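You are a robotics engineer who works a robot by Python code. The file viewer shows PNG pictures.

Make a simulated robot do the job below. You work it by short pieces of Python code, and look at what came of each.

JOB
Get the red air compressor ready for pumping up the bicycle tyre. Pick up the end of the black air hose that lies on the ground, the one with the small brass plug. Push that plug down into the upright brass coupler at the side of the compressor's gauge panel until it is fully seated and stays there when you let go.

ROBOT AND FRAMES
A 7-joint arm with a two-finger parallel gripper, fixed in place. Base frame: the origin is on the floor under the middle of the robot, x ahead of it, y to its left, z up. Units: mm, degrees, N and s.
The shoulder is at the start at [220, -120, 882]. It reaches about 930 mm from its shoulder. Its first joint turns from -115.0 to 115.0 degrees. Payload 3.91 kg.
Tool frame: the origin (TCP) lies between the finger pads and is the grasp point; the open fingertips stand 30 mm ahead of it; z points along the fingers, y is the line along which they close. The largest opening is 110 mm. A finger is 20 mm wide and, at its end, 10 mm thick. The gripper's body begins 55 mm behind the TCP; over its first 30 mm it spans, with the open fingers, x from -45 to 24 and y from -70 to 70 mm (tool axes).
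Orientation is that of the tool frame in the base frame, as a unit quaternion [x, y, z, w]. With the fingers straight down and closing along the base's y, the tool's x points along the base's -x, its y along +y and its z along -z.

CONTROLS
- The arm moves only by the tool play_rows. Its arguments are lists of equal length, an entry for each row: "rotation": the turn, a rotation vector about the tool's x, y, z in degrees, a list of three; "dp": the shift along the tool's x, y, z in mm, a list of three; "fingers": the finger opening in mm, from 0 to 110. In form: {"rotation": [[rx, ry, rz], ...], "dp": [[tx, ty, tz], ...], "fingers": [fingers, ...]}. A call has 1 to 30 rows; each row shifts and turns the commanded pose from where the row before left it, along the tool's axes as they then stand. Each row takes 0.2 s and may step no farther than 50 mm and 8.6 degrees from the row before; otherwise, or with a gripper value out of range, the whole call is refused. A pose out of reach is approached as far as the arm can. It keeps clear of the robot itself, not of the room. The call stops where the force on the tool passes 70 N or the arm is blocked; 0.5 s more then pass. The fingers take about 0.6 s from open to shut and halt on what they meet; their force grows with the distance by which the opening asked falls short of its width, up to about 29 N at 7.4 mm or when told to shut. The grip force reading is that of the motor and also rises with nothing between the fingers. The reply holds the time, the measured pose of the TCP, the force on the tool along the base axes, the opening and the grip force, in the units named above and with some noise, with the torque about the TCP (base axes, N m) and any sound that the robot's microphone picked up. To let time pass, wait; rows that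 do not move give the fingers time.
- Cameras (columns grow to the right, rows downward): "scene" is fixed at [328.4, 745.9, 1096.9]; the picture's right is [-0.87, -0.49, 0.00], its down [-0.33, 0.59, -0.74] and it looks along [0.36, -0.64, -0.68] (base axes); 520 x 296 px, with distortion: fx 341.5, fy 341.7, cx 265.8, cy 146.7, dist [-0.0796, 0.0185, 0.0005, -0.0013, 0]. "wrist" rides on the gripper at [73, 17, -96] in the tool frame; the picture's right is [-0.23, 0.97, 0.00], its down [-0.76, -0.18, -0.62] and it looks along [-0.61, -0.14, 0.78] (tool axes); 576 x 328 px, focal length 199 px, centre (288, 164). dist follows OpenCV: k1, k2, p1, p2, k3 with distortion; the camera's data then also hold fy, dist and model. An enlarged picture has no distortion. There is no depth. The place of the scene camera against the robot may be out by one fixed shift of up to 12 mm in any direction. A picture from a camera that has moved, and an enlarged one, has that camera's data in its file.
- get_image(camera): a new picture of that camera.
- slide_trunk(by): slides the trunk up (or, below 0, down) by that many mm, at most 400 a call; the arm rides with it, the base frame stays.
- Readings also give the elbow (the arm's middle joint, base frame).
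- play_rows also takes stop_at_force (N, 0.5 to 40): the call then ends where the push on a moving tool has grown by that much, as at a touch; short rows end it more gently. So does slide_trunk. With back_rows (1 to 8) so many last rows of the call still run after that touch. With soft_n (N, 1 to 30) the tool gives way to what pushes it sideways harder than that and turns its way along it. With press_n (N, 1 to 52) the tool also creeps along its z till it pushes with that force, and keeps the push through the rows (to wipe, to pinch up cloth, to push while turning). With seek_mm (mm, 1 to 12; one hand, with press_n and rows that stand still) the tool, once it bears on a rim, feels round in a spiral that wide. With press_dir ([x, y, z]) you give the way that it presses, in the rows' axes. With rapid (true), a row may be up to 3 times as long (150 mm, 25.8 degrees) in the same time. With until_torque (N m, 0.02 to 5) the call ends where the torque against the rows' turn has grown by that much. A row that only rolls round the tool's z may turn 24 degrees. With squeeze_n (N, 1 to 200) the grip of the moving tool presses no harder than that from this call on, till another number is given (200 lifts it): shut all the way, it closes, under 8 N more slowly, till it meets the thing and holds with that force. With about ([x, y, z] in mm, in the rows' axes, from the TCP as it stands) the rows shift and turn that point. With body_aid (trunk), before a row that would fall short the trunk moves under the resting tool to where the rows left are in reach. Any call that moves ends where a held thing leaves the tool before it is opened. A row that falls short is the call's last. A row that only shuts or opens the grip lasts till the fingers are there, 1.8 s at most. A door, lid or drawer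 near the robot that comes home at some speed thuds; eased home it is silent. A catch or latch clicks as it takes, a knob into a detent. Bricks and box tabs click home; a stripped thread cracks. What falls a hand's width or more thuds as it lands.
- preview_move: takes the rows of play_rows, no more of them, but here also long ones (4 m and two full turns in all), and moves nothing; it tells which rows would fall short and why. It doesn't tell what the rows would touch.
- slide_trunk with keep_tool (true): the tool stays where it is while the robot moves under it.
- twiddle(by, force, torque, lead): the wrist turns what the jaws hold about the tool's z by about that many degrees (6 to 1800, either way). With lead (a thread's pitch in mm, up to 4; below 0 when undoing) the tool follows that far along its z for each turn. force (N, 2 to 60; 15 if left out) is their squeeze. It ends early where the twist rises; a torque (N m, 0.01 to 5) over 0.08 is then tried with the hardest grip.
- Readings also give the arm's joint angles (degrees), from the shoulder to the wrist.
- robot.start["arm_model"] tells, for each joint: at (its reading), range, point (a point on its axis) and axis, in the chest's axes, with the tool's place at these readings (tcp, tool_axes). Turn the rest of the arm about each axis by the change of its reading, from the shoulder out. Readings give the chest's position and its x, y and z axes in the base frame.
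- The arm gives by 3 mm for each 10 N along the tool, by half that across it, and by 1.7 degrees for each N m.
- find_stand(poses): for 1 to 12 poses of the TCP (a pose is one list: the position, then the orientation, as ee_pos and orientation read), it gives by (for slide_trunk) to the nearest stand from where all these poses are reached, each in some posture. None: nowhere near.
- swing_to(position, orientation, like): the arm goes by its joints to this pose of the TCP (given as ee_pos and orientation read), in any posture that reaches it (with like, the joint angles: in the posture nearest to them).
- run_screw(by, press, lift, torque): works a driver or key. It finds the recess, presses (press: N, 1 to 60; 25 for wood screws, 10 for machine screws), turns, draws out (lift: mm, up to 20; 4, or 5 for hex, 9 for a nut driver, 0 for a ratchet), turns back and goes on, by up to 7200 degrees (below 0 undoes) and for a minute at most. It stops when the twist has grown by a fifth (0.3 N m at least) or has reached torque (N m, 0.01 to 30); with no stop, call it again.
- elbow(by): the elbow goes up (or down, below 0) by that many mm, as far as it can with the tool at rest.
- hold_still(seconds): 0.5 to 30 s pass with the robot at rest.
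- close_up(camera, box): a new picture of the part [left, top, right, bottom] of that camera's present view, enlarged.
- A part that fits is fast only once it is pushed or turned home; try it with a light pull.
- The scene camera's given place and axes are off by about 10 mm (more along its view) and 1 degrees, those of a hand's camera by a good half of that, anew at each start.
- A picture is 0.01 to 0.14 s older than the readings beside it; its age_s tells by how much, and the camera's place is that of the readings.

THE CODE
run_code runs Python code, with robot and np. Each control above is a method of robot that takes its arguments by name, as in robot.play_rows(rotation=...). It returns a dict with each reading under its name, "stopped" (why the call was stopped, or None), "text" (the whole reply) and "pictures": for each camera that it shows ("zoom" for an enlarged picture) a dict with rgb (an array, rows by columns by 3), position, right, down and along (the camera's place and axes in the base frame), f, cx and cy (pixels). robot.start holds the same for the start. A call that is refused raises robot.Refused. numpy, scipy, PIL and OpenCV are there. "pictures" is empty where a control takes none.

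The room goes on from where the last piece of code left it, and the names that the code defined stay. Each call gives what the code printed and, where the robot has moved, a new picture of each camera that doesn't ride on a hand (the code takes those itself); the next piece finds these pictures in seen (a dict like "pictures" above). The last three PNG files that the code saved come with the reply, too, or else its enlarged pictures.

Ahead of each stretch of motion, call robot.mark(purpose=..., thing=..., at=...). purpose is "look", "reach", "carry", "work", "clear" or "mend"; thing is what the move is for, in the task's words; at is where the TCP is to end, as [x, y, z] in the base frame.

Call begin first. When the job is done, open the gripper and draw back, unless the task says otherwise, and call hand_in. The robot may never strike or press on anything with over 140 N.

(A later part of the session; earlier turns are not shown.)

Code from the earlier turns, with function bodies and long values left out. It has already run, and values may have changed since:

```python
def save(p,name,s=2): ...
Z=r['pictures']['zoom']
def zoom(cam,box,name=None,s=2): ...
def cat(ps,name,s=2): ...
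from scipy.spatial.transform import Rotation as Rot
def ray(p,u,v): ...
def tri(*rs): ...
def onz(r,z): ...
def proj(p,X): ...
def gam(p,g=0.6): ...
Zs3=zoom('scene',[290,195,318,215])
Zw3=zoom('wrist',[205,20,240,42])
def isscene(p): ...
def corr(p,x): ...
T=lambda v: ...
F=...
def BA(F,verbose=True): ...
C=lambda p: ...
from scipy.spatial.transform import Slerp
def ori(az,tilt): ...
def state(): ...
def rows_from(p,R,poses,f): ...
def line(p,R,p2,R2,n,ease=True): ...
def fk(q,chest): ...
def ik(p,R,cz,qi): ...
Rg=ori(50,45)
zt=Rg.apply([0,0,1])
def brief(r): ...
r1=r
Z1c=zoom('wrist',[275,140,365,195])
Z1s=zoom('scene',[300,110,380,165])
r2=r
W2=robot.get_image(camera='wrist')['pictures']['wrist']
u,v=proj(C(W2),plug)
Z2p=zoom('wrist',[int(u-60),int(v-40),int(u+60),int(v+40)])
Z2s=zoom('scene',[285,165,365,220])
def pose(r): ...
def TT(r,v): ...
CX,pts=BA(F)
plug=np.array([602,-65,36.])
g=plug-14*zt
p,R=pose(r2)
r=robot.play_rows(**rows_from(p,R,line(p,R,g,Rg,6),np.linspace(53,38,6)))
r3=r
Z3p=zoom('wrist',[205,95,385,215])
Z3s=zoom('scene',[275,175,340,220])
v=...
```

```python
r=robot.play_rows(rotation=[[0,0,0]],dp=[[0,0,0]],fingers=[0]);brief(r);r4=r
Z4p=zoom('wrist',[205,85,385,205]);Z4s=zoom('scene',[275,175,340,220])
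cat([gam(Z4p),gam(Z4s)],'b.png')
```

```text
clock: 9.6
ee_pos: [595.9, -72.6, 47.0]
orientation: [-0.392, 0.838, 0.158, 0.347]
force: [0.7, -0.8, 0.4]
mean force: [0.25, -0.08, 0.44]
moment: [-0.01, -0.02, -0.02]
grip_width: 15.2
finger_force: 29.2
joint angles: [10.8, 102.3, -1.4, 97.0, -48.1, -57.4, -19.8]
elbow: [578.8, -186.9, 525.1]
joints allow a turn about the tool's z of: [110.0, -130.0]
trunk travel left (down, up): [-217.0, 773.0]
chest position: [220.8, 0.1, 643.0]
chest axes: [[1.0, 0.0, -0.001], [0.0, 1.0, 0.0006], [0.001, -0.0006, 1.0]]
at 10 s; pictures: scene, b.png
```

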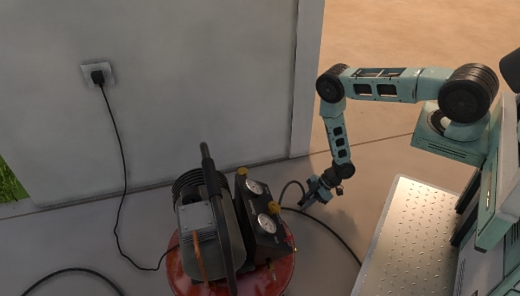

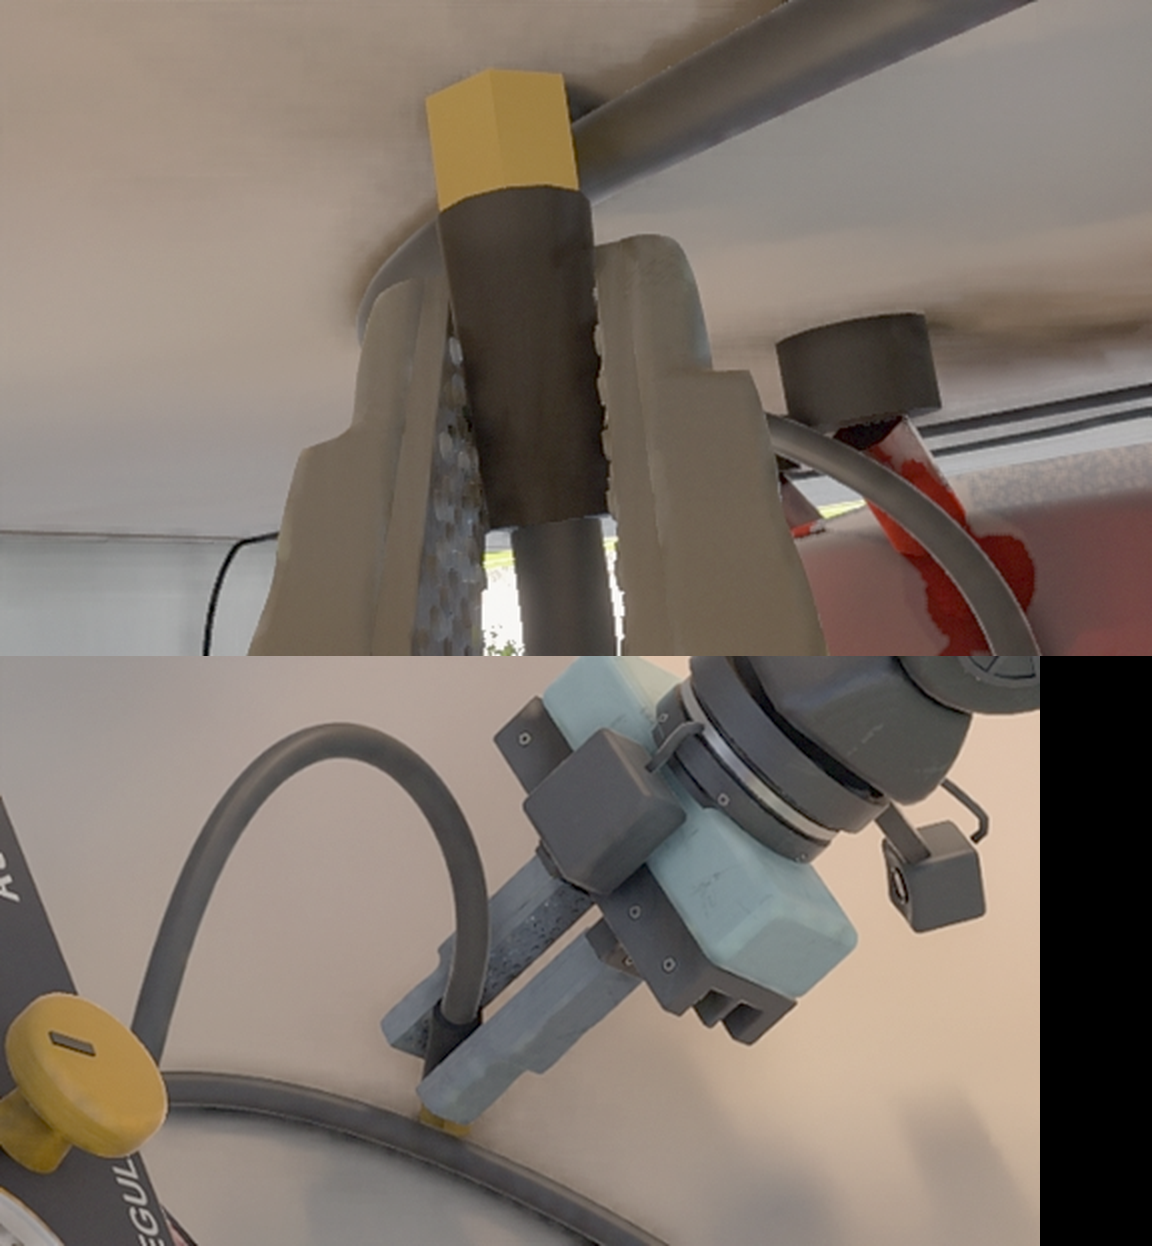

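```python
p,R=pose(r4);tgt=np.array([610,-76,270.])
robot.mark(purpose='carry',thing='hose end with the brass plug',at=tgt.tolist())
ps=line(p,R,tgt,Rg,10)
ps=[(np.r_[p[:2]+(tgt[:2]-p[:2])*((a[2]-p[2])/(tgt[2]-p[2]))**2,a[2]],b) for a,b in ps]
r=robot.play_rows(**rows_from(p,R,ps,0));brief(r);r5=r
Z5p=zoom('wrist',[175,55,415,205]);Z5s=zoom('scene',[230,110,390,230])
cat([gam(Z5p),gam(Z5s)],'b.png')
W5=robot.get_image(camera='wrist')['pictures']['wrist'];save(gam(W5),'w.png',2)
```

```text
clock: 12.1
ee_pos: [609.2, -74.7, 269.4]
orientation: [-0.39, 0.837, 0.162, 0.349]
force: [-0.7, -0.6, -0.3]
moment: [-0.04, 0.01, 0.02]
grip_width: 15.2
finger_force: 29.1
joint angles: [11.3, 68.5, -1.3, 129.1, -50.3, -56.2, -18.2]
elbow: [583.8, -191.2, 749.1]
joints allow a turn about the tool's z of: [340.0, -220.0]
trunk travel left (down, up): [-217.0, 773.0]
chest position: [220.8, 0.1, 643.0]
chest axes: [[1.0, 0.0, -0.0011], [0.0, 1.0, 0.0006], [0.0011, -0.0006, 1.0]]
at 12 s; pictures: scene, b.png, w.png
```

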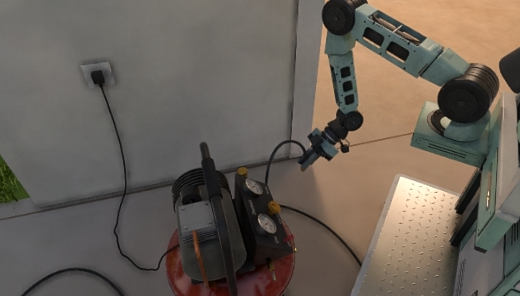

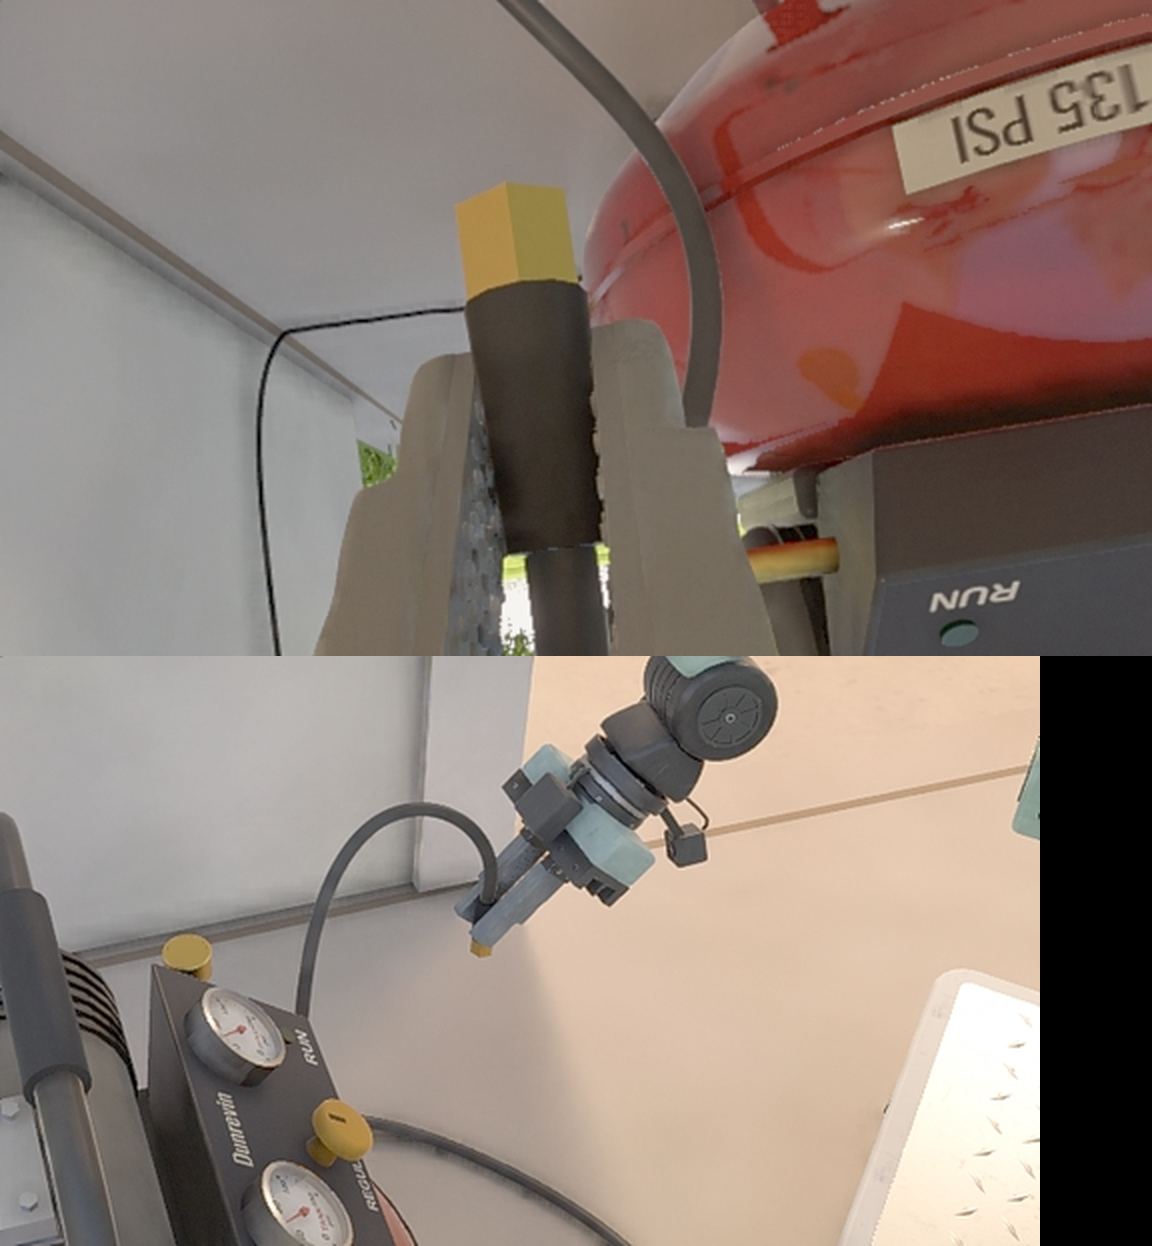

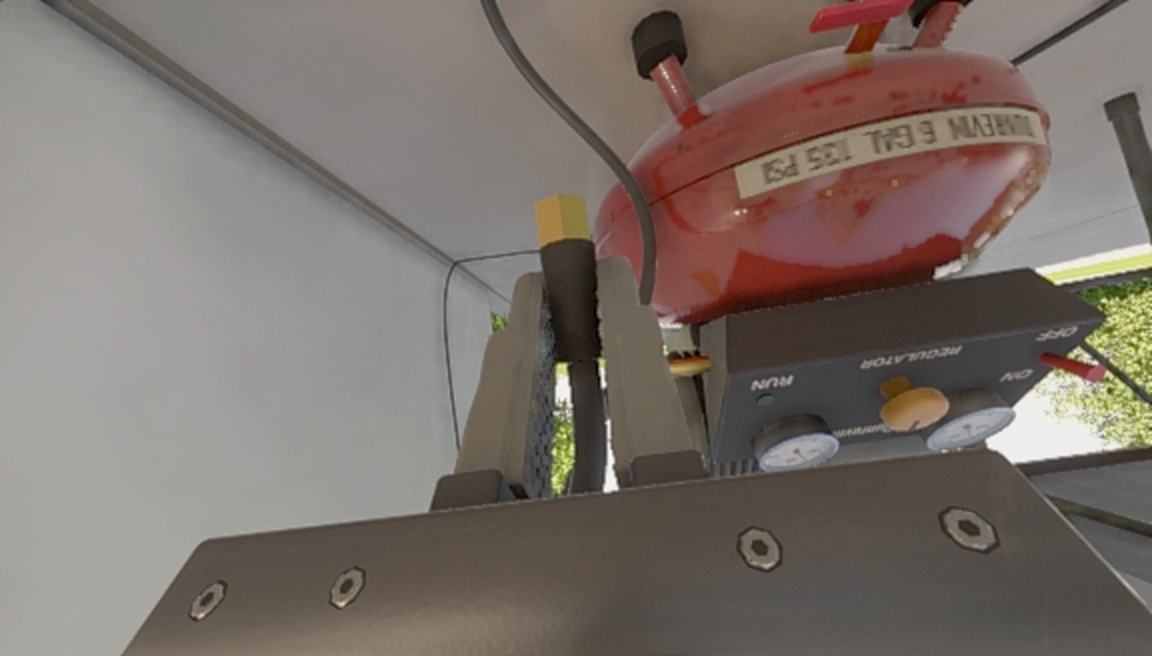

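```python
Z5q=zoom('wrist',[240,85,330,135]);Z5t=zoom('scene',[285,148,325,176])
cat([gam(Z5q),gam(Z5t)],'b.png')
sp=np.array([(303,1010),(308,960),(320,905)])-[0,656]
wp=np.array([(520,0),(600,80),(660,155),(697,240),(707,320),(697,420),(680,500),(660,580),(640,650)])
wpi=np.array([np.interp(np.linspace(0,len(wp)-1,200),range(len(wp)),wp[:,k]) for k in (0,1)]).T
for s in sp:
    res=[tri(ray(C(Z5s),*(s/2)),ray(C(Z5p),*(w/2))) for w in wpi]
    e=np.array([r[1][0] for r in res]); i=e.argmin(); print(s,wpi[i],res[i])
print(2*proj(C(Z5p),pts['lamp']),2*proj(C(Z5p),pts['pc']))
```

```text
[303 354] [691.1 447.7] (array([694.4,  62.5, 244. ]), [0.0, 0.0])
[308 304] [664.9 560.3] (array([699. ,  46.7, 276.7]), [0.0, 0.0])
[320 249] [640. 650.] (array([700.2,  25.8, 303.6]), [5.0, 5.0])
[956.6 635.5] [878.8 582.5]
at 12 s; pictures: b.png
```

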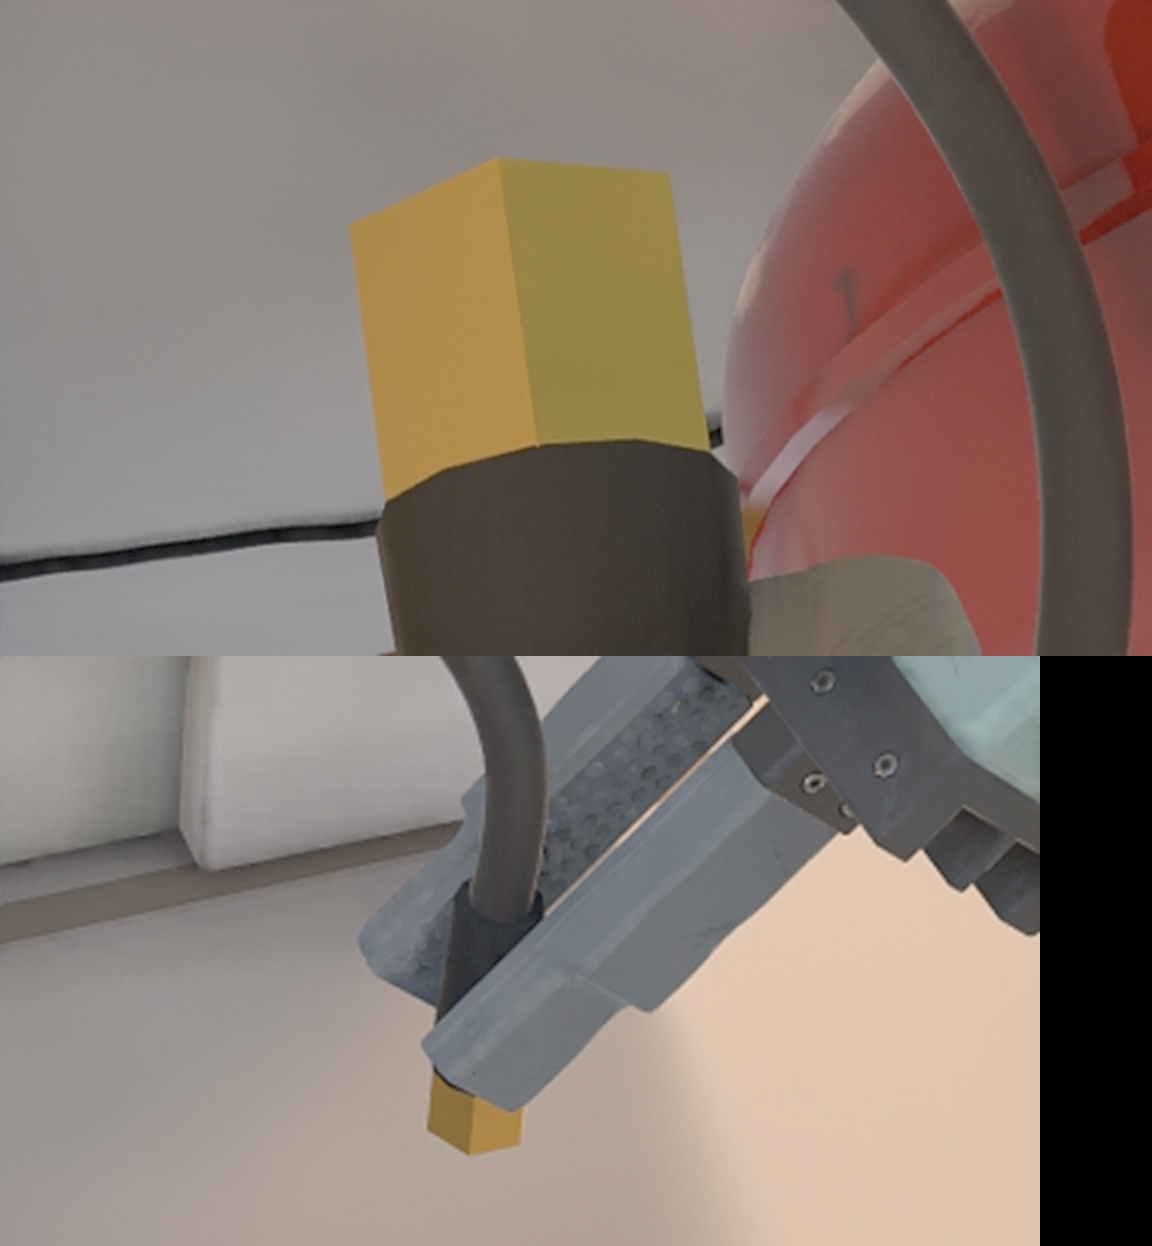

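```python
F['lamp'][0].append((Z5p,959,633))
F['stop'][0].append((Z3p,566,469));F['sbot'][0].append((Z3p,518,160))
F['k1']=([(Z3s,414,380),(Z3p,361,238)],TT(r3,[10,-19,30]),[.7]*3)
F['k2']=([(Z3s,432,467)],TT(r3,[-10,19,30]),[.7]*3)
F['k3']=([(Z3p,691,172)],TT(r3,[10,19,30]),[.7]*3)
F['m2']=([(Z5t,421,389)],TT(r5,[-10,7.6,30]),[.7]*3)
F['tip5']=([(Z5t,478,462),(Z5q,519,238)],None,None)
F['top5']=([(Z5t,503,249),(Z5p,553,549)],None,None)
CX,pts=BA(F)
ax=pts['top5']-pts['tip5'];print(ax,np.linalg.norm(ax),np.degrees(ax[:2]/ax[2]))
p,R=pose(r5);tipT=R.inv().apply(pts['tip5']-p);topT=R.inv().apply(pts['top5']-p);print(tipT,topT)
```

```text
[11.53, -8.57, 10.79, 0.43, 0.2, 0.71, -2.92, -7.2, 10.31, -0.53, 0.5, -0.03] 30.469859049822126
f1 [639.6  98.3 712.6] [[-1.0, 2.0], [1.0, 2.0]] [-0.3  0.4 -0.3]
f2 [659.2  98.  712.5] [[-0.0, 1.0], [-1.0, -0.0]] [-0.7  0.1 -0.4]
f3 [640.  208.8 712.8] [[-0.0, 0.0], [1.0, -0.0]] [ 0.   0.5 -0.1]
f4 [659.4 208.8 712.7] [[-1.0, 1.0]] [-0.5  0.5 -0.1]
coupler [743.4 125.9 336.3] [[-0.0, -3.0], [-0.0, 1.0], [2.0, -3.0]] 
pc [666.4 107.9 294.2] [[-2.0, -0.0], [-1.0, -1.0]] 
pc2 [734.2 175.9 375.1] [[-0.0, -0.0], [-0.0, -0.0]] 
lamp [661.5 143.  316.4] [[0.0, 2.0], [-0.0, -2.0], [-1.0, 1.0]] 
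door1 [ 708.6 -375.1   -0.2] [[-1.0, -0.0], [-1.0, -1.0]] [ 708.6 -375.1   -0.2]
door2 [ 774.3 -310.1    0.1] [[-1.0, 0.0], [-1.0, -0.0]] [ 774.3 -310.1    0.1]
spot [ 723.5 -504.3    0.2] [[4.0, 0.0], [2.0, 2.0]] [ 723.5 -504.3    0.2]
wallc [1558.3  446.2    0.5] [[0.0, 1.0], [-1.0, 2.0]] [1558.3  446.2    0.5]
h1 [739.9 400.3 468.5] [[-0.0, -0.0], [-0.0, -0.0]] 
h2 [688.3 452.3 468.5] [[-0.0, -0.0], [-0.0, -0.0]] 
b1 [725.7 400.2 472.6] [[-0.0, -0.0], [-0.0, -0.0]] 
b2 [688.  438.2 472.4] [[1.0, 0.0], [0.0, 0.0]] 
stop [602.7 -63.8  50.5] [[-5.0, -3.0], [1.0, 2.0], [8.0, -4.0], [-1.0, 1.0]] 
hexe [600.3 -55.2  14.6] [[1.0, -0.0], [1.0, 1.0]] 
sbot [601.9 -64.   14.6] [[3.0, -1.0], [-1.0, 2.0], [6.0, 2.0], [-1.0, -1.0]] 
g1 [ 589.2 -117.3  308. ] [[3.0, 2.0]] [ 0.7 -0.   0.2]
g2 [554.7 -70.2 322. ] [[-0.0, -1.0]] [-0.1  0.2 -0.2]
g3 [ 591.2 -117.9   69.1] [[0.0, -1.0], [1.0, -1.0]] [ 1.9 -1.2  1.5]
g4 [555.4 -69.9  82. ] [[-1.0, -0.0]] [-0.1 -0.  -0. ]
g5 [547.5 -80.8  69.3] [[0.0, -1.0]] [ 1.1 -0.2  1.4]
k1 [620.2 -74.3  19. ] [[0.0, 2.0], [0.0, -0.0]] [ 1.2 -1.1  1.1]
k2 [599.  -38.   32.1] [[-0.0, 0.0]] [-0.  -0.1  0. ]
k3 [589.9 -48.5  19. ] [[-0.0, -0.0]] [-0.   0.2  1.1]
m2 [621.5 -48.2 255.4] [[-2.0, -0.0]] [-0.2 -0.1 -0. ]
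tip5 [616.8 -67.5 221.6] [[2.0, 4.0], [-0.0, 0.0]] 
top5 [617.5 -69.8 271.5] [[-1.0, -4.0], [0.0, -0.0]] 
[ 0.6 -2.3 49.9] 49.94917707475573 [ 0.7 -2.7]
[26.6 -1.1 41.1] [-7.9 -3.1  5. ]
at 12 s; pictures: none, as the robot has not moved
```

```python
def nrm(p,a,b):
    n=np.cross(ray(C(p),a[0]/2,a[1]/2)[1],ray(C(p),b[0]/2,b[1]/2)[1]);return n/np.linalg.norm(n)
np.set_printoptions(precision=3,suppress=True)
for nm,a in (('near',(Z5q,(498,157),(540,445))),('l',(Z5q,(351,227),(386,500))),('r',(Z5q,(668,173),(711,451))),('sleeve',(Z5p,(527,298),(553,549))),('scene',(Z5t,(478,462),(503,249))),('coupL',(Z1c,(423,372),(438,472))),('coupR',(Z1c,(604,343),(621,441))),('plug on floor',(Z3p,(518,155),(566,469))),('floor scene',(Zs3,(477,400),(497,232)))):
    n=nrm(*a);print(nm,n,np.degrees(n[2]))
axT=(topT-tipT)/np.linalg.norm(topT-tipT)
def level(R,axT,k=1):
    a=R.apply(axT);c=np.cross(a,[0,0,1]);return Rot.from_rotvec(k*c)*R
Ri=level(ori(48,45),axT,0.9);coup=pts['coupler']
hov=coup+[0,0,14]-Ri.apply(tipT);print(hov)
def bez(P,R,R2,n):
    s=np.arange(1,n+1)/n;s=0.5*s+0.5*(3*s**2-2*s**3);P=np.array(P,float);sl=Slerp([0,1],Rot.concatenate([R,R2]))
    return [((1-k)**3*P[0]+3*(1-k)**2*k*P[1]+3*(1-k)*k*k*P[2]+k**3*P[3],sl(min(k,1))) for k in s]
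ps=bez([p,[690,-80,380],[765,20,430],hov],R,Ri,15)
print(np.round([a for a,b in ps]))
rw=rows_from(p,R,ps,0);print(robot.preview_move(**rw)['text'])
```

```text
near [ 0.673 -0.74  -0.017] -1.0012060862827619
l [ 0.621 -0.784 -0.027] -1.5668835357689865
r [ 0.722 -0.692 -0.016] -0.9308573921372274
sleeve [ 0.666 -0.744 -0.058] -3.3463780064780146
scene [-0.944 -0.33  -0.015] -0.8328839575119413
coupL [ 0.731 -0.682 -0.026] -1.4632630460064833
coupR [ 0.782 -0.624 -0.011] -0.6469653116917793
plug on floor [ 0.681 -0.733 -0.013] -0.7446454047170609
floor scene [-0.947 -0.321 -0.008] -0.43324897453150385
[735.065 120.917 398.207]
[[619. -75. 282.]
 [631. -74. 298.]
 [645. -70. 316.]
 [661. -64. 334.]
 [677. -54. 351.]
 [693. -42. 367.]
 [707. -26. 381.]
 [720.  -7. 392.]
 [730.  13. 401.]
 [737.  34. 405.]
 [741.  55. 408.]
 [742.  75. 407.]
 [741.  93. 405.]
 [738. 109. 402.]
 [735. 121. 398.]]
every row is in reach
at 12 s; pictures: scene
```

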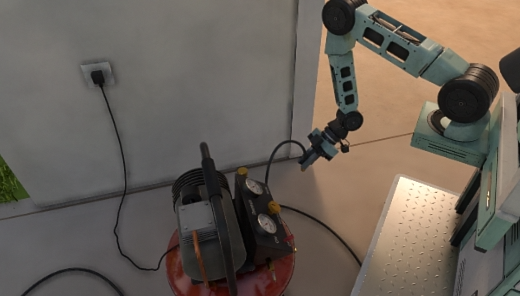

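```python
np.set_printoptions(precision=1,suppress=True)
del F['top5']
Ri=ori(48,45);hov=coup+[0,0,13]-Ri.apply(tipT)
ps=bez([p,[700,-85,375],[775,15,430],hov],R,Ri,15)
robot.mark(purpose='carry',thing='brass plug to the coupler',at=hov.tolist())
r=robot.play_rows(**rows_from(p,R,ps,0));brief(r);r6=r;print(hov)
Z6p=zoom('wrist',[215,55,355,145]);Z6s=zoom('scene',[220,148,268,182])
cat([gam(Z6p),gam(Z6s)],'b.png')
W6=robot.get_image(camera='wrist')['pictures']['wrist'];Z6t=zoom('scene',[160,90,340,220]);cat([gam(W6),gam(Z6t)],'w.png')
```

```text
clock: 15.6
ee_pos: [736.3, 117.2, 396.9]
orientation: [-0.376, 0.844, 0.157, 0.349]
force: [-0.8, 0.2, -0.4]
moment: [-0.05, 0.06, 0.01]
grip_width: 15.2
finger_force: 28.7
joint angles: [-11.5, 49.9, 7.1, 115.6, -38.0, -30.0, 6.6]
elbow: [530.8, -52.9, 861.5]
joints allow a turn about the tool's z of: [310.0, -270.0]
trunk travel left (down, up): [-217.0, 773.0]
chest position: [220.4, -1.0, 641.5]
chest axes: [[1.0, -0.0001, -0.0011], [0.0001, 1.0, 0.0003], [0.0011, -0.0003, 1.0]]
[735.7 119.  397.1]
at 16 s; pictures: scene, b.png, w.png
```

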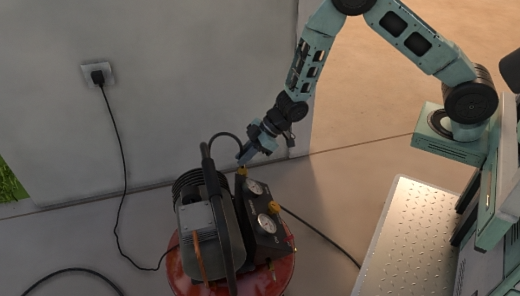

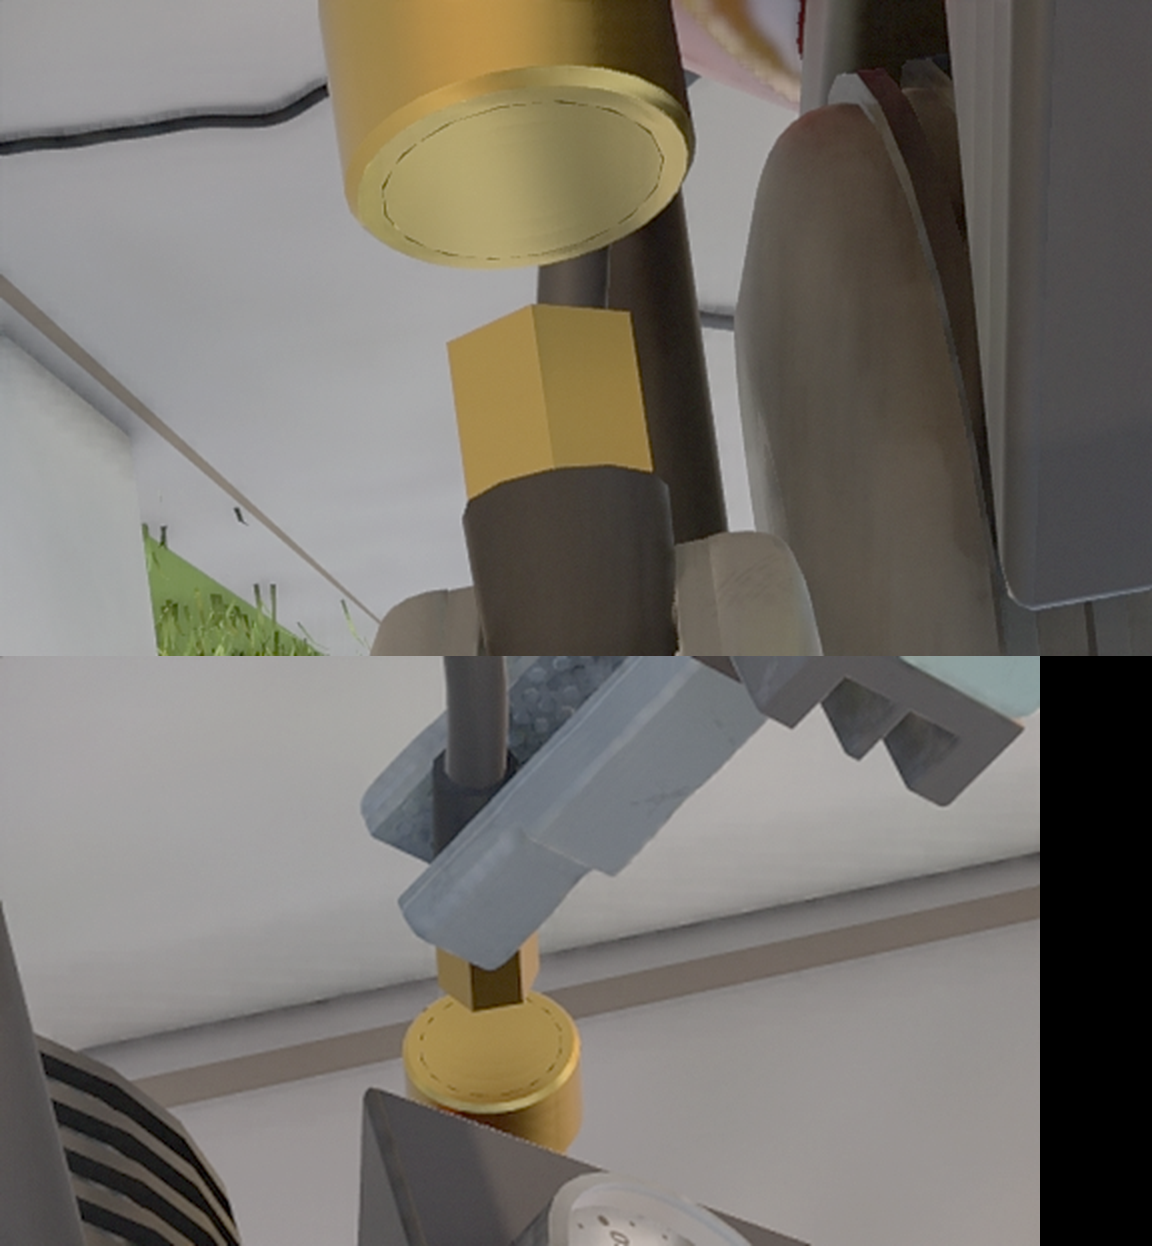

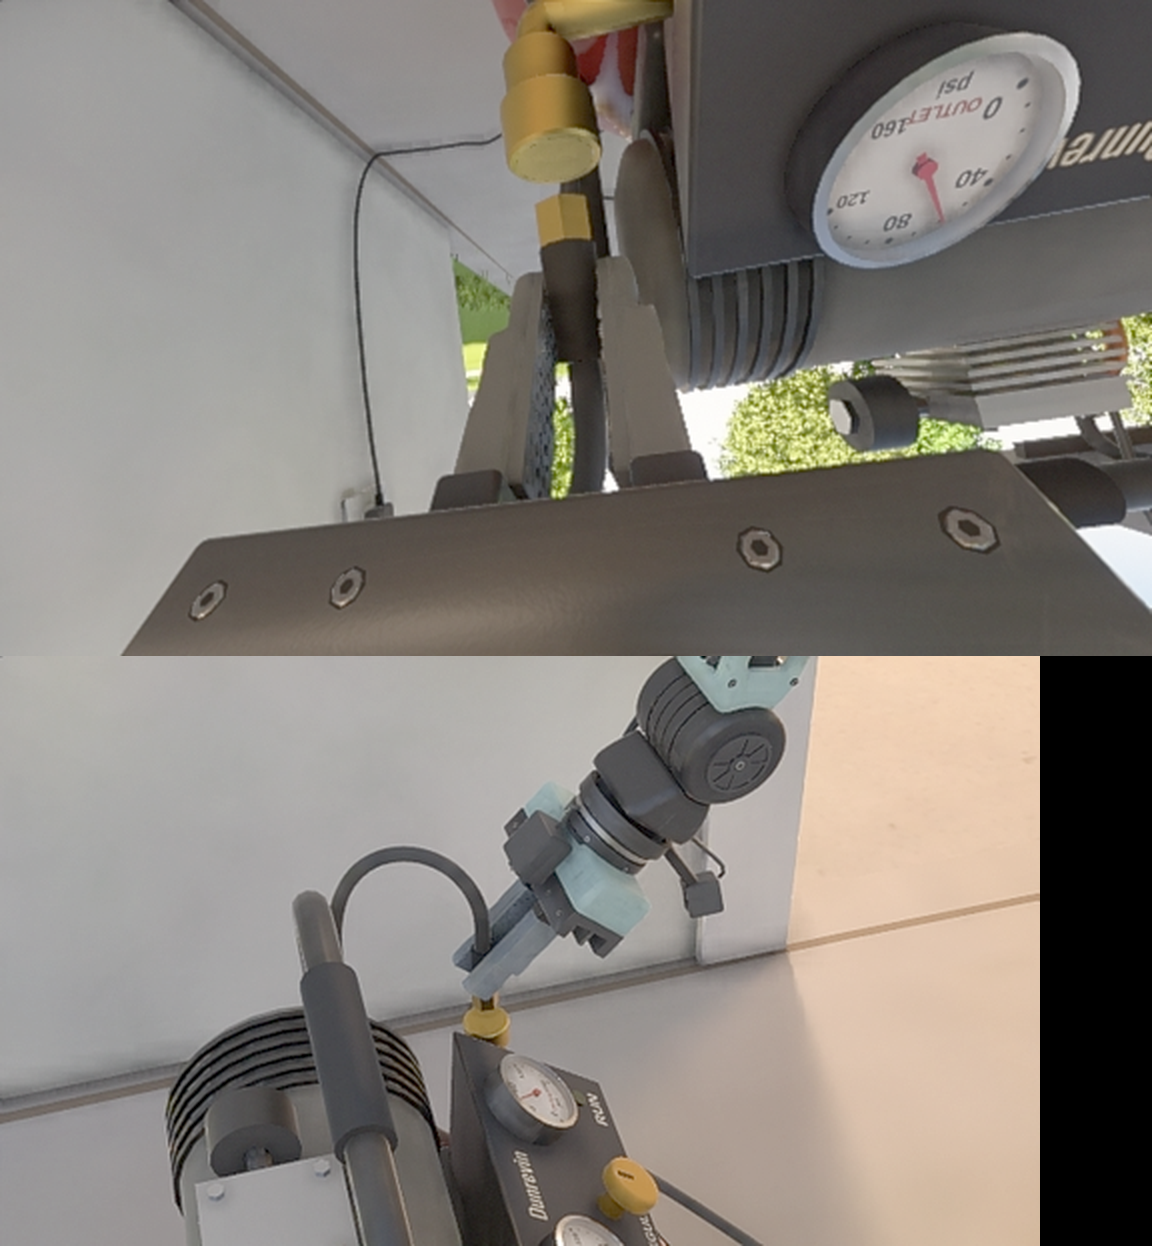

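```python
c6,e=tri(ray(C(Z6p),523/2,184/2),ray(C(Z6s),491/2,391/2));print(c6,e)
t6,e=tri(ray(C(Z6p),542/2,351/2),ray(C(Z6s),488.5/2,323.5/2));print(t6,e)
print(c6-t6,TT(r6,tipT))
print('coupler lower',tri(ray(C(Z6p),523/2,184/2),ray(C(Z6s),491/2,391/2)))
for dz in (0,13,63): print(2*proj(C(Z6p),c6+[0,0,dz]),2*proj(C(Z6s),c6+[0,0,dz])+[0,656])
print(np.degrees(nrm(Z6s,(488.5,323.5),(475,110))[2]),np.degrees(nrm(Z6p,(533,304),(553,467))[2]),np.degrees(nrm(Z6p,(447,345),(469,499))[2]),np.degrees(nrm(Z6p,(629,313),(653,471))[2]))
```

```text
[742.8 126.5 335.4] [0.4, 0.4]
[743.  125.5 351.2] [0.5, 0.5]
[ -0.1   1.1 -15.9] [743.9 124.2 349.1]
coupler lower (array([742.8, 126.5, 335.4]), [0.4, 0.4])
[520.6 187.9] [ 492.2 1048.6]
[544.  326.3] [488.3 997.4]
[639.3 889.9] [472.6 792. ]
-0.5116274450247542 -2.447879788121196 -0.9582521915126099 -1.2930215426722558
at 16 s; pictures: none, as the robot has not moved
```

```python
p,R=pose(r6);off=np.array([-0.3,1.2,0])
dz=[4,8,12]+list(np.arange(14,33,2.))
ps=[(p+off*min(1,d/8)-[0,0,d],R) for d in dz]
robot.mark(purpose='work',thing='push the brass plug into the coupler',at=ps[-1][0].tolist())
r=robot.play_rows(**rows_from(p,R,ps,0),stop_at_force=10);brief(r);r7=r
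def look():
    a=zoom('wrist',[205,75,385,195]);b=zoom('scene',[220,148,268,182]);cat([gam(a),gam(b)],'b.png');return a,b
Z7p,Z7s=look()
```

```text
clock: 17.7
ee_pos: [735.9, 119.0, 381.3]
orientation: [-0.376, 0.843, 0.157, 0.352]
force: [1.1, 2.0, 0.8]
moment: [-0.01, -0.03, -0.03]
grip_width: 15.2
finger_force: 29.1
joint angles: [-12.2, 52.2, 6.3, 115.0, -36.7, -31.9, 5.1]
elbow: [537.4, -46.5, 847.2]
joints allow a turn about the tool's z of: [310.0, -270.0]
trunk travel left (down, up): [-218.0, 772.0]
chest position: [220.4, -0.9, 641.4]
chest axes: [[1.0, 0.0, -0.0011], [0.0, 1.0, 0.0002], [0.0011, -0.0002, 1.0]]
heard: snap
stopped in row 8: the force on the tool changed by as much as was asked; the commanded pose now lies on the row's line, as far along as the tool got
at 18 s; pictures: scene, b.png
```

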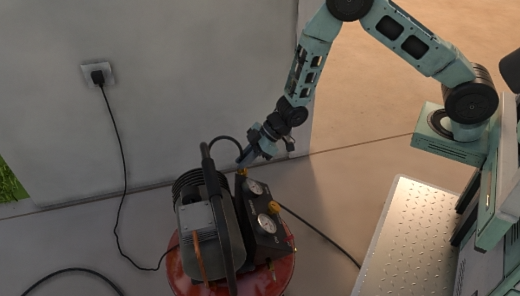

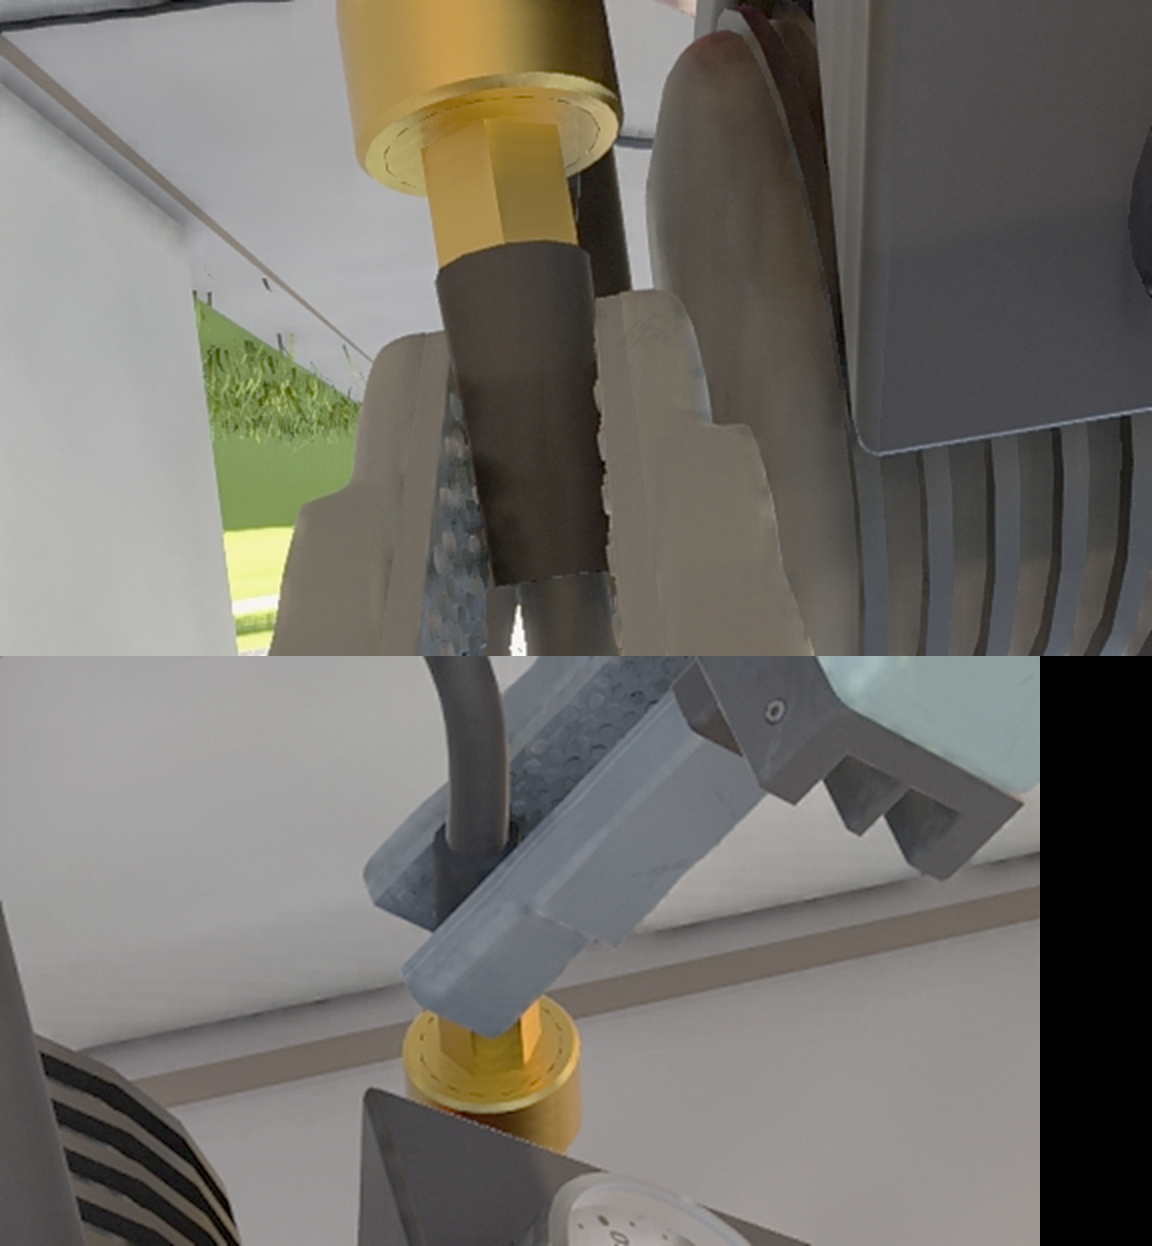

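```python
p,R=pose(r7)
ps=[(p-[0,0,d],R) for d in np.arange(1.5,16,1.5)]
robot.mark(purpose='work',thing='press the brass plug home in the coupler',at=(p-[0,0,2]).tolist())
r=robot.play_rows(**rows_from(p,R,ps,0),stop_at_force=25);brief(r);r8=r
Z8p,Z8s=look()
```

```text
clock: 19.8
ee_pos: [735.9, 118.9, 381.2]
orientation: [-0.376, 0.841, 0.16, 0.354]
force: [1.3, 1.3, 2.1]
moment: [0.05, -0.15, 0.01]
grip_width: 15.2
finger_force: 29.2
joint angles: [-11.8, 52.3, 6.6, 115.0, -37.2, -32.2, 5.2]
elbow: [537.8, -48.0, 844.3]
joints allow a turn about the tool's z of: [310.0, -270.0]
trunk travel left (down, up): [-218.0, 772.0]
chest position: [220.4, -1.0, 641.3]
chest axes: [[1.0, 0.0, -0.001], [0.0, 1.0, 0.0003], [0.001, -0.0003, 1.0]]
stopped in row 8: the force on the tool changed by as much as was asked; the commanded pose now lies on the row's line, as far along as the tool got
at 20 s; pictures: scene, b.png
```

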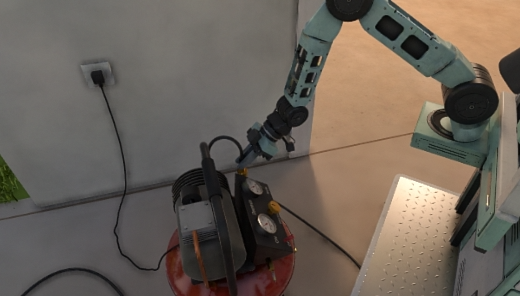

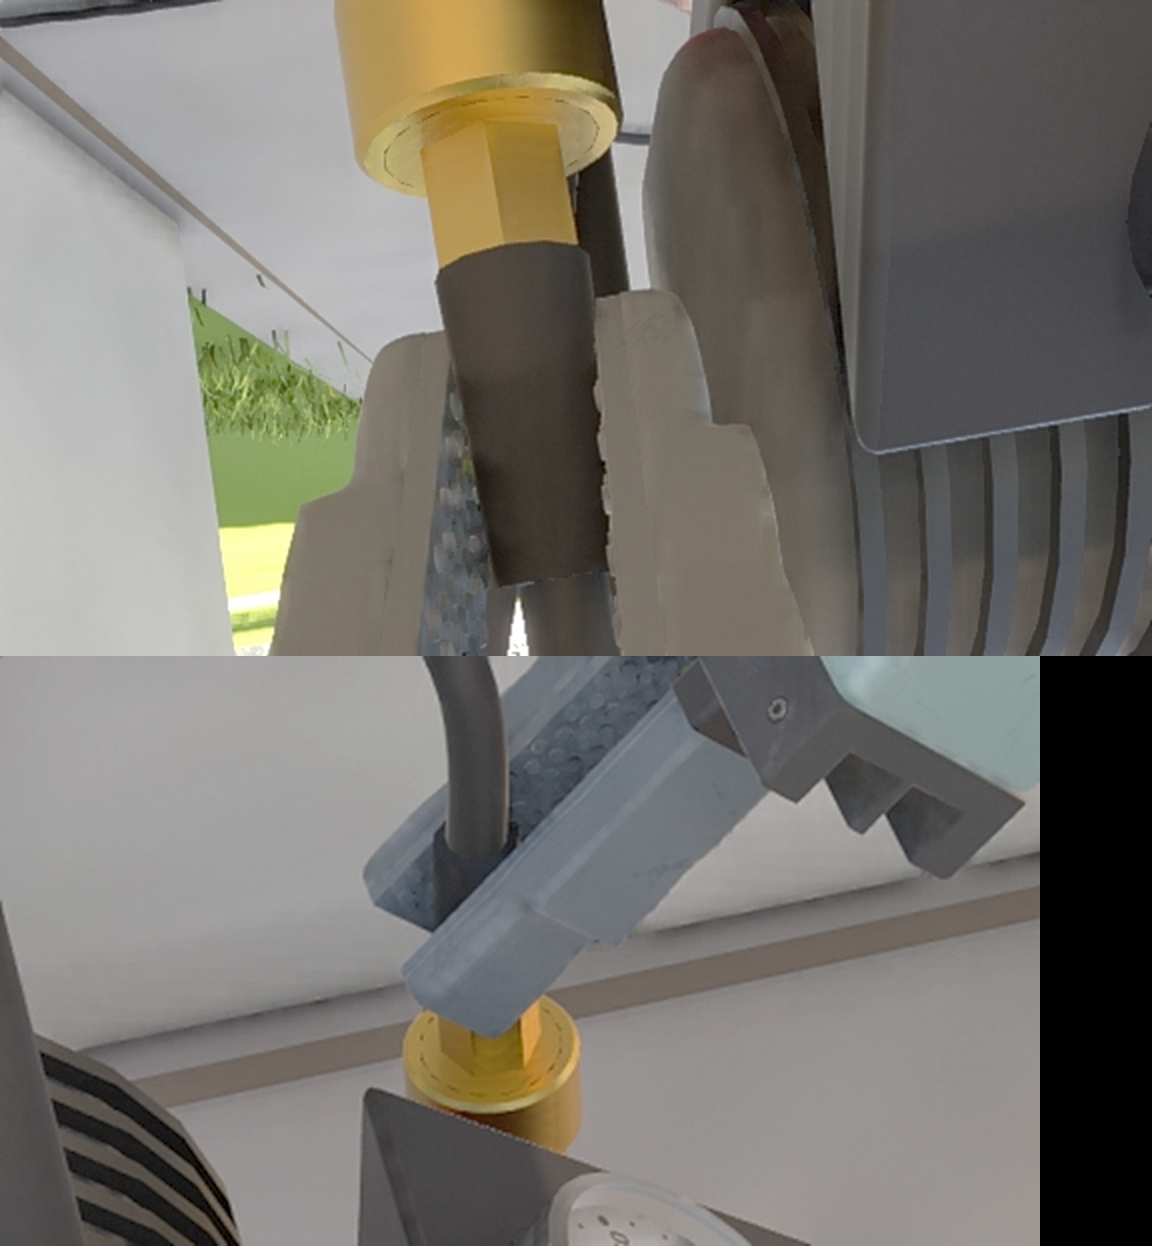

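```python
p,R=pose(r8)
ps=[(p+[0,0,d],R) for d in np.arange(0.6,6.1,0.6)]
robot.mark(purpose='work',thing='light pull on the brass plug',at=(p+[0,0,1]).tolist())
r=robot.play_rows(**rows_from(p,R,ps,0),stop_at_force=7);brief(r);r9=r
Z9p,Z9s=look()
```

```text
clock: 21.9
ee_pos: [736.0, 118.9, 381.2]
orientation: [-0.377, 0.842, 0.16, 0.352]
force: [0.2, 0.4, 1.7]
moment: [0.0, -0.01, 0.04]
grip_width: 15.2
finger_force: 29.0
joint angles: [-11.7, 52.3, 6.8, 114.8, -37.4, -31.7, 5.4]
elbow: [535.8, -49.2, 845.5]
joints allow a turn about the tool's z of: [310.0, -270.0]
trunk travel left (down, up): [-217.0, 773.0]
chest position: [220.4, -1.0, 641.6]
chest axes: [[1.0, 0.0, -0.0011], [0.0, 1.0, 0.0003], [0.0011, -0.0003, 1.0]]
stopped in row 8: the force on the tool changed by as much as was asked; the commanded pose now lies on the row's line, as far along as the tool got
at 22 s; pictures: scene, b.png
```

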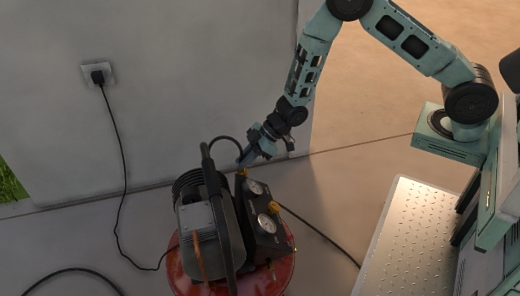

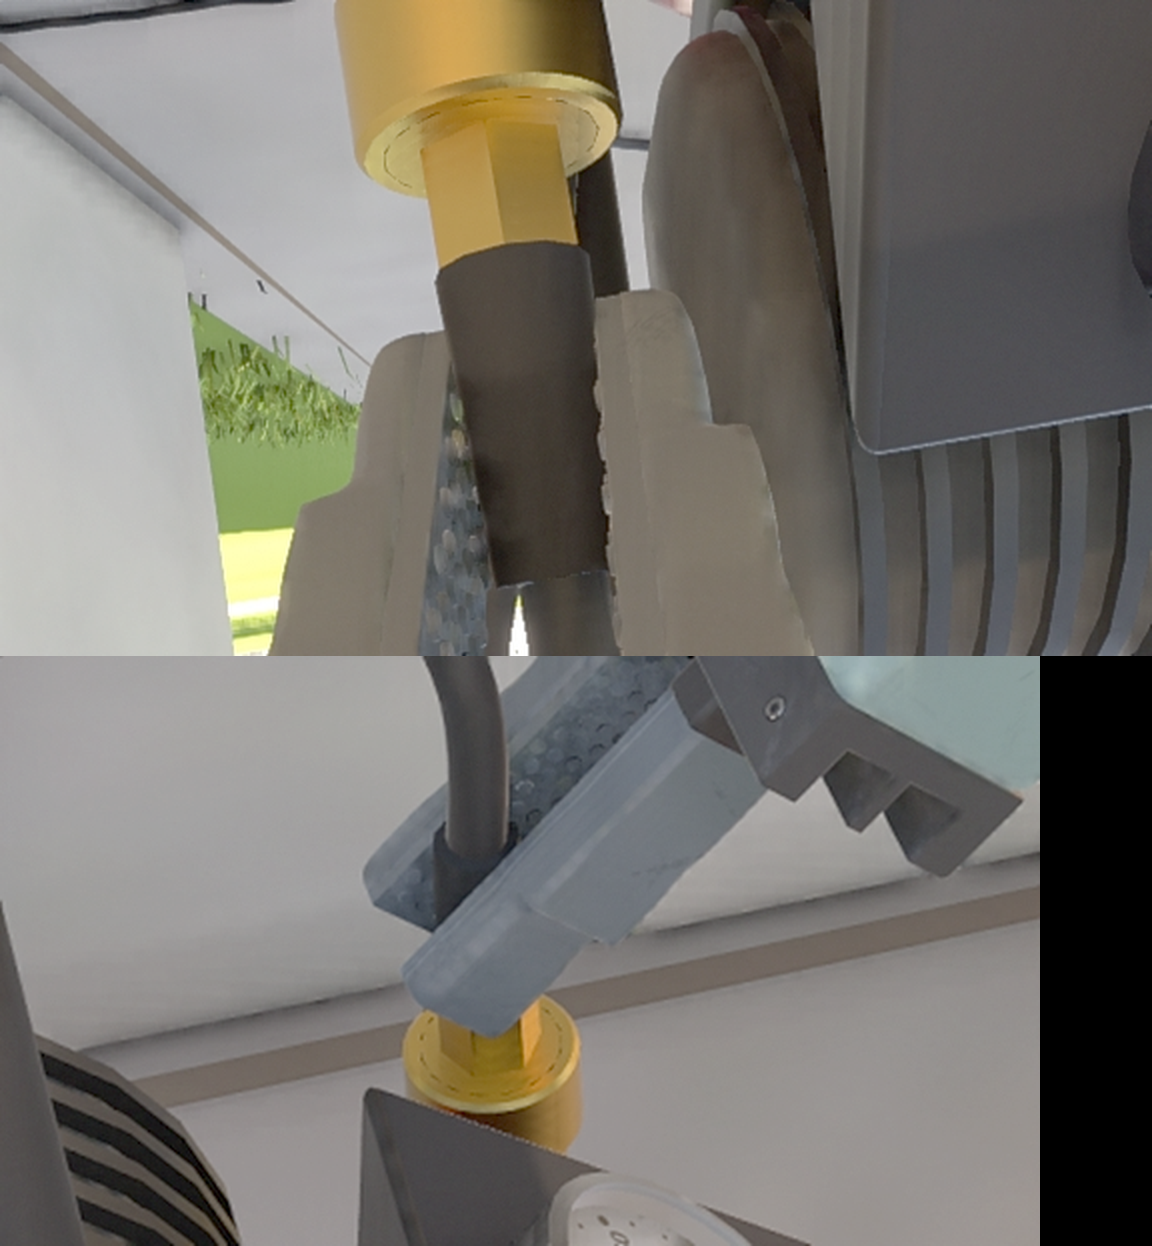

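```python
p,R=pose(r9);back=p-130*R.apply([0,0,1])
robot.mark(purpose='clear',thing='brass plug in the coupler',at=back.tolist())
st=[0,10,20,28,30,26,16]
r=robot.play_rows(rotation=[[0,0,0]]*7,dp=[[0,0,-s] for s in st],fingers=[40,40,40,44,52,60,60]);brief(r)
a=zoom('wrist',[190,30,380,150]);b=zoom('scene',[205,125,285,185]);cat([gam(a),gam(b)],'b.png')
S9=robot.get_image(camera='scene')['pictures']['scene'];Z9=zoom('scene',[220,150,370,296]);cat([gam(Z),gam(Z9)],'c.png')
```

```text
clock: 24.1
ee_pos: [673.4, 49.1, 474.5]
orientation: [-0.377, 0.844, 0.158, 0.348]
force: [0.7, -0.1, -0.4]
moment: [0.03, 0.0, 0.01]
grip_width: 59.3
finger_force: 0.0
joint angles: [-1.6, 34.0, 9.3, 132.3, -47.1, -31.0, 9.7]
elbow: [463.8, -109.9, 938.9]
joints allow a turn about the tool's z of: [320.0, -260.0]
trunk travel left (down, up): [-217.0, 773.0]
chest position: [220.3, -1.0, 641.5]
chest axes: [[1.0, 0.0001, -0.001], [-0.0001, 1.0, 0.0004], [0.001, -0.0004, 1.0]]
at 24 s; pictures: scene, b.png, c.png
```

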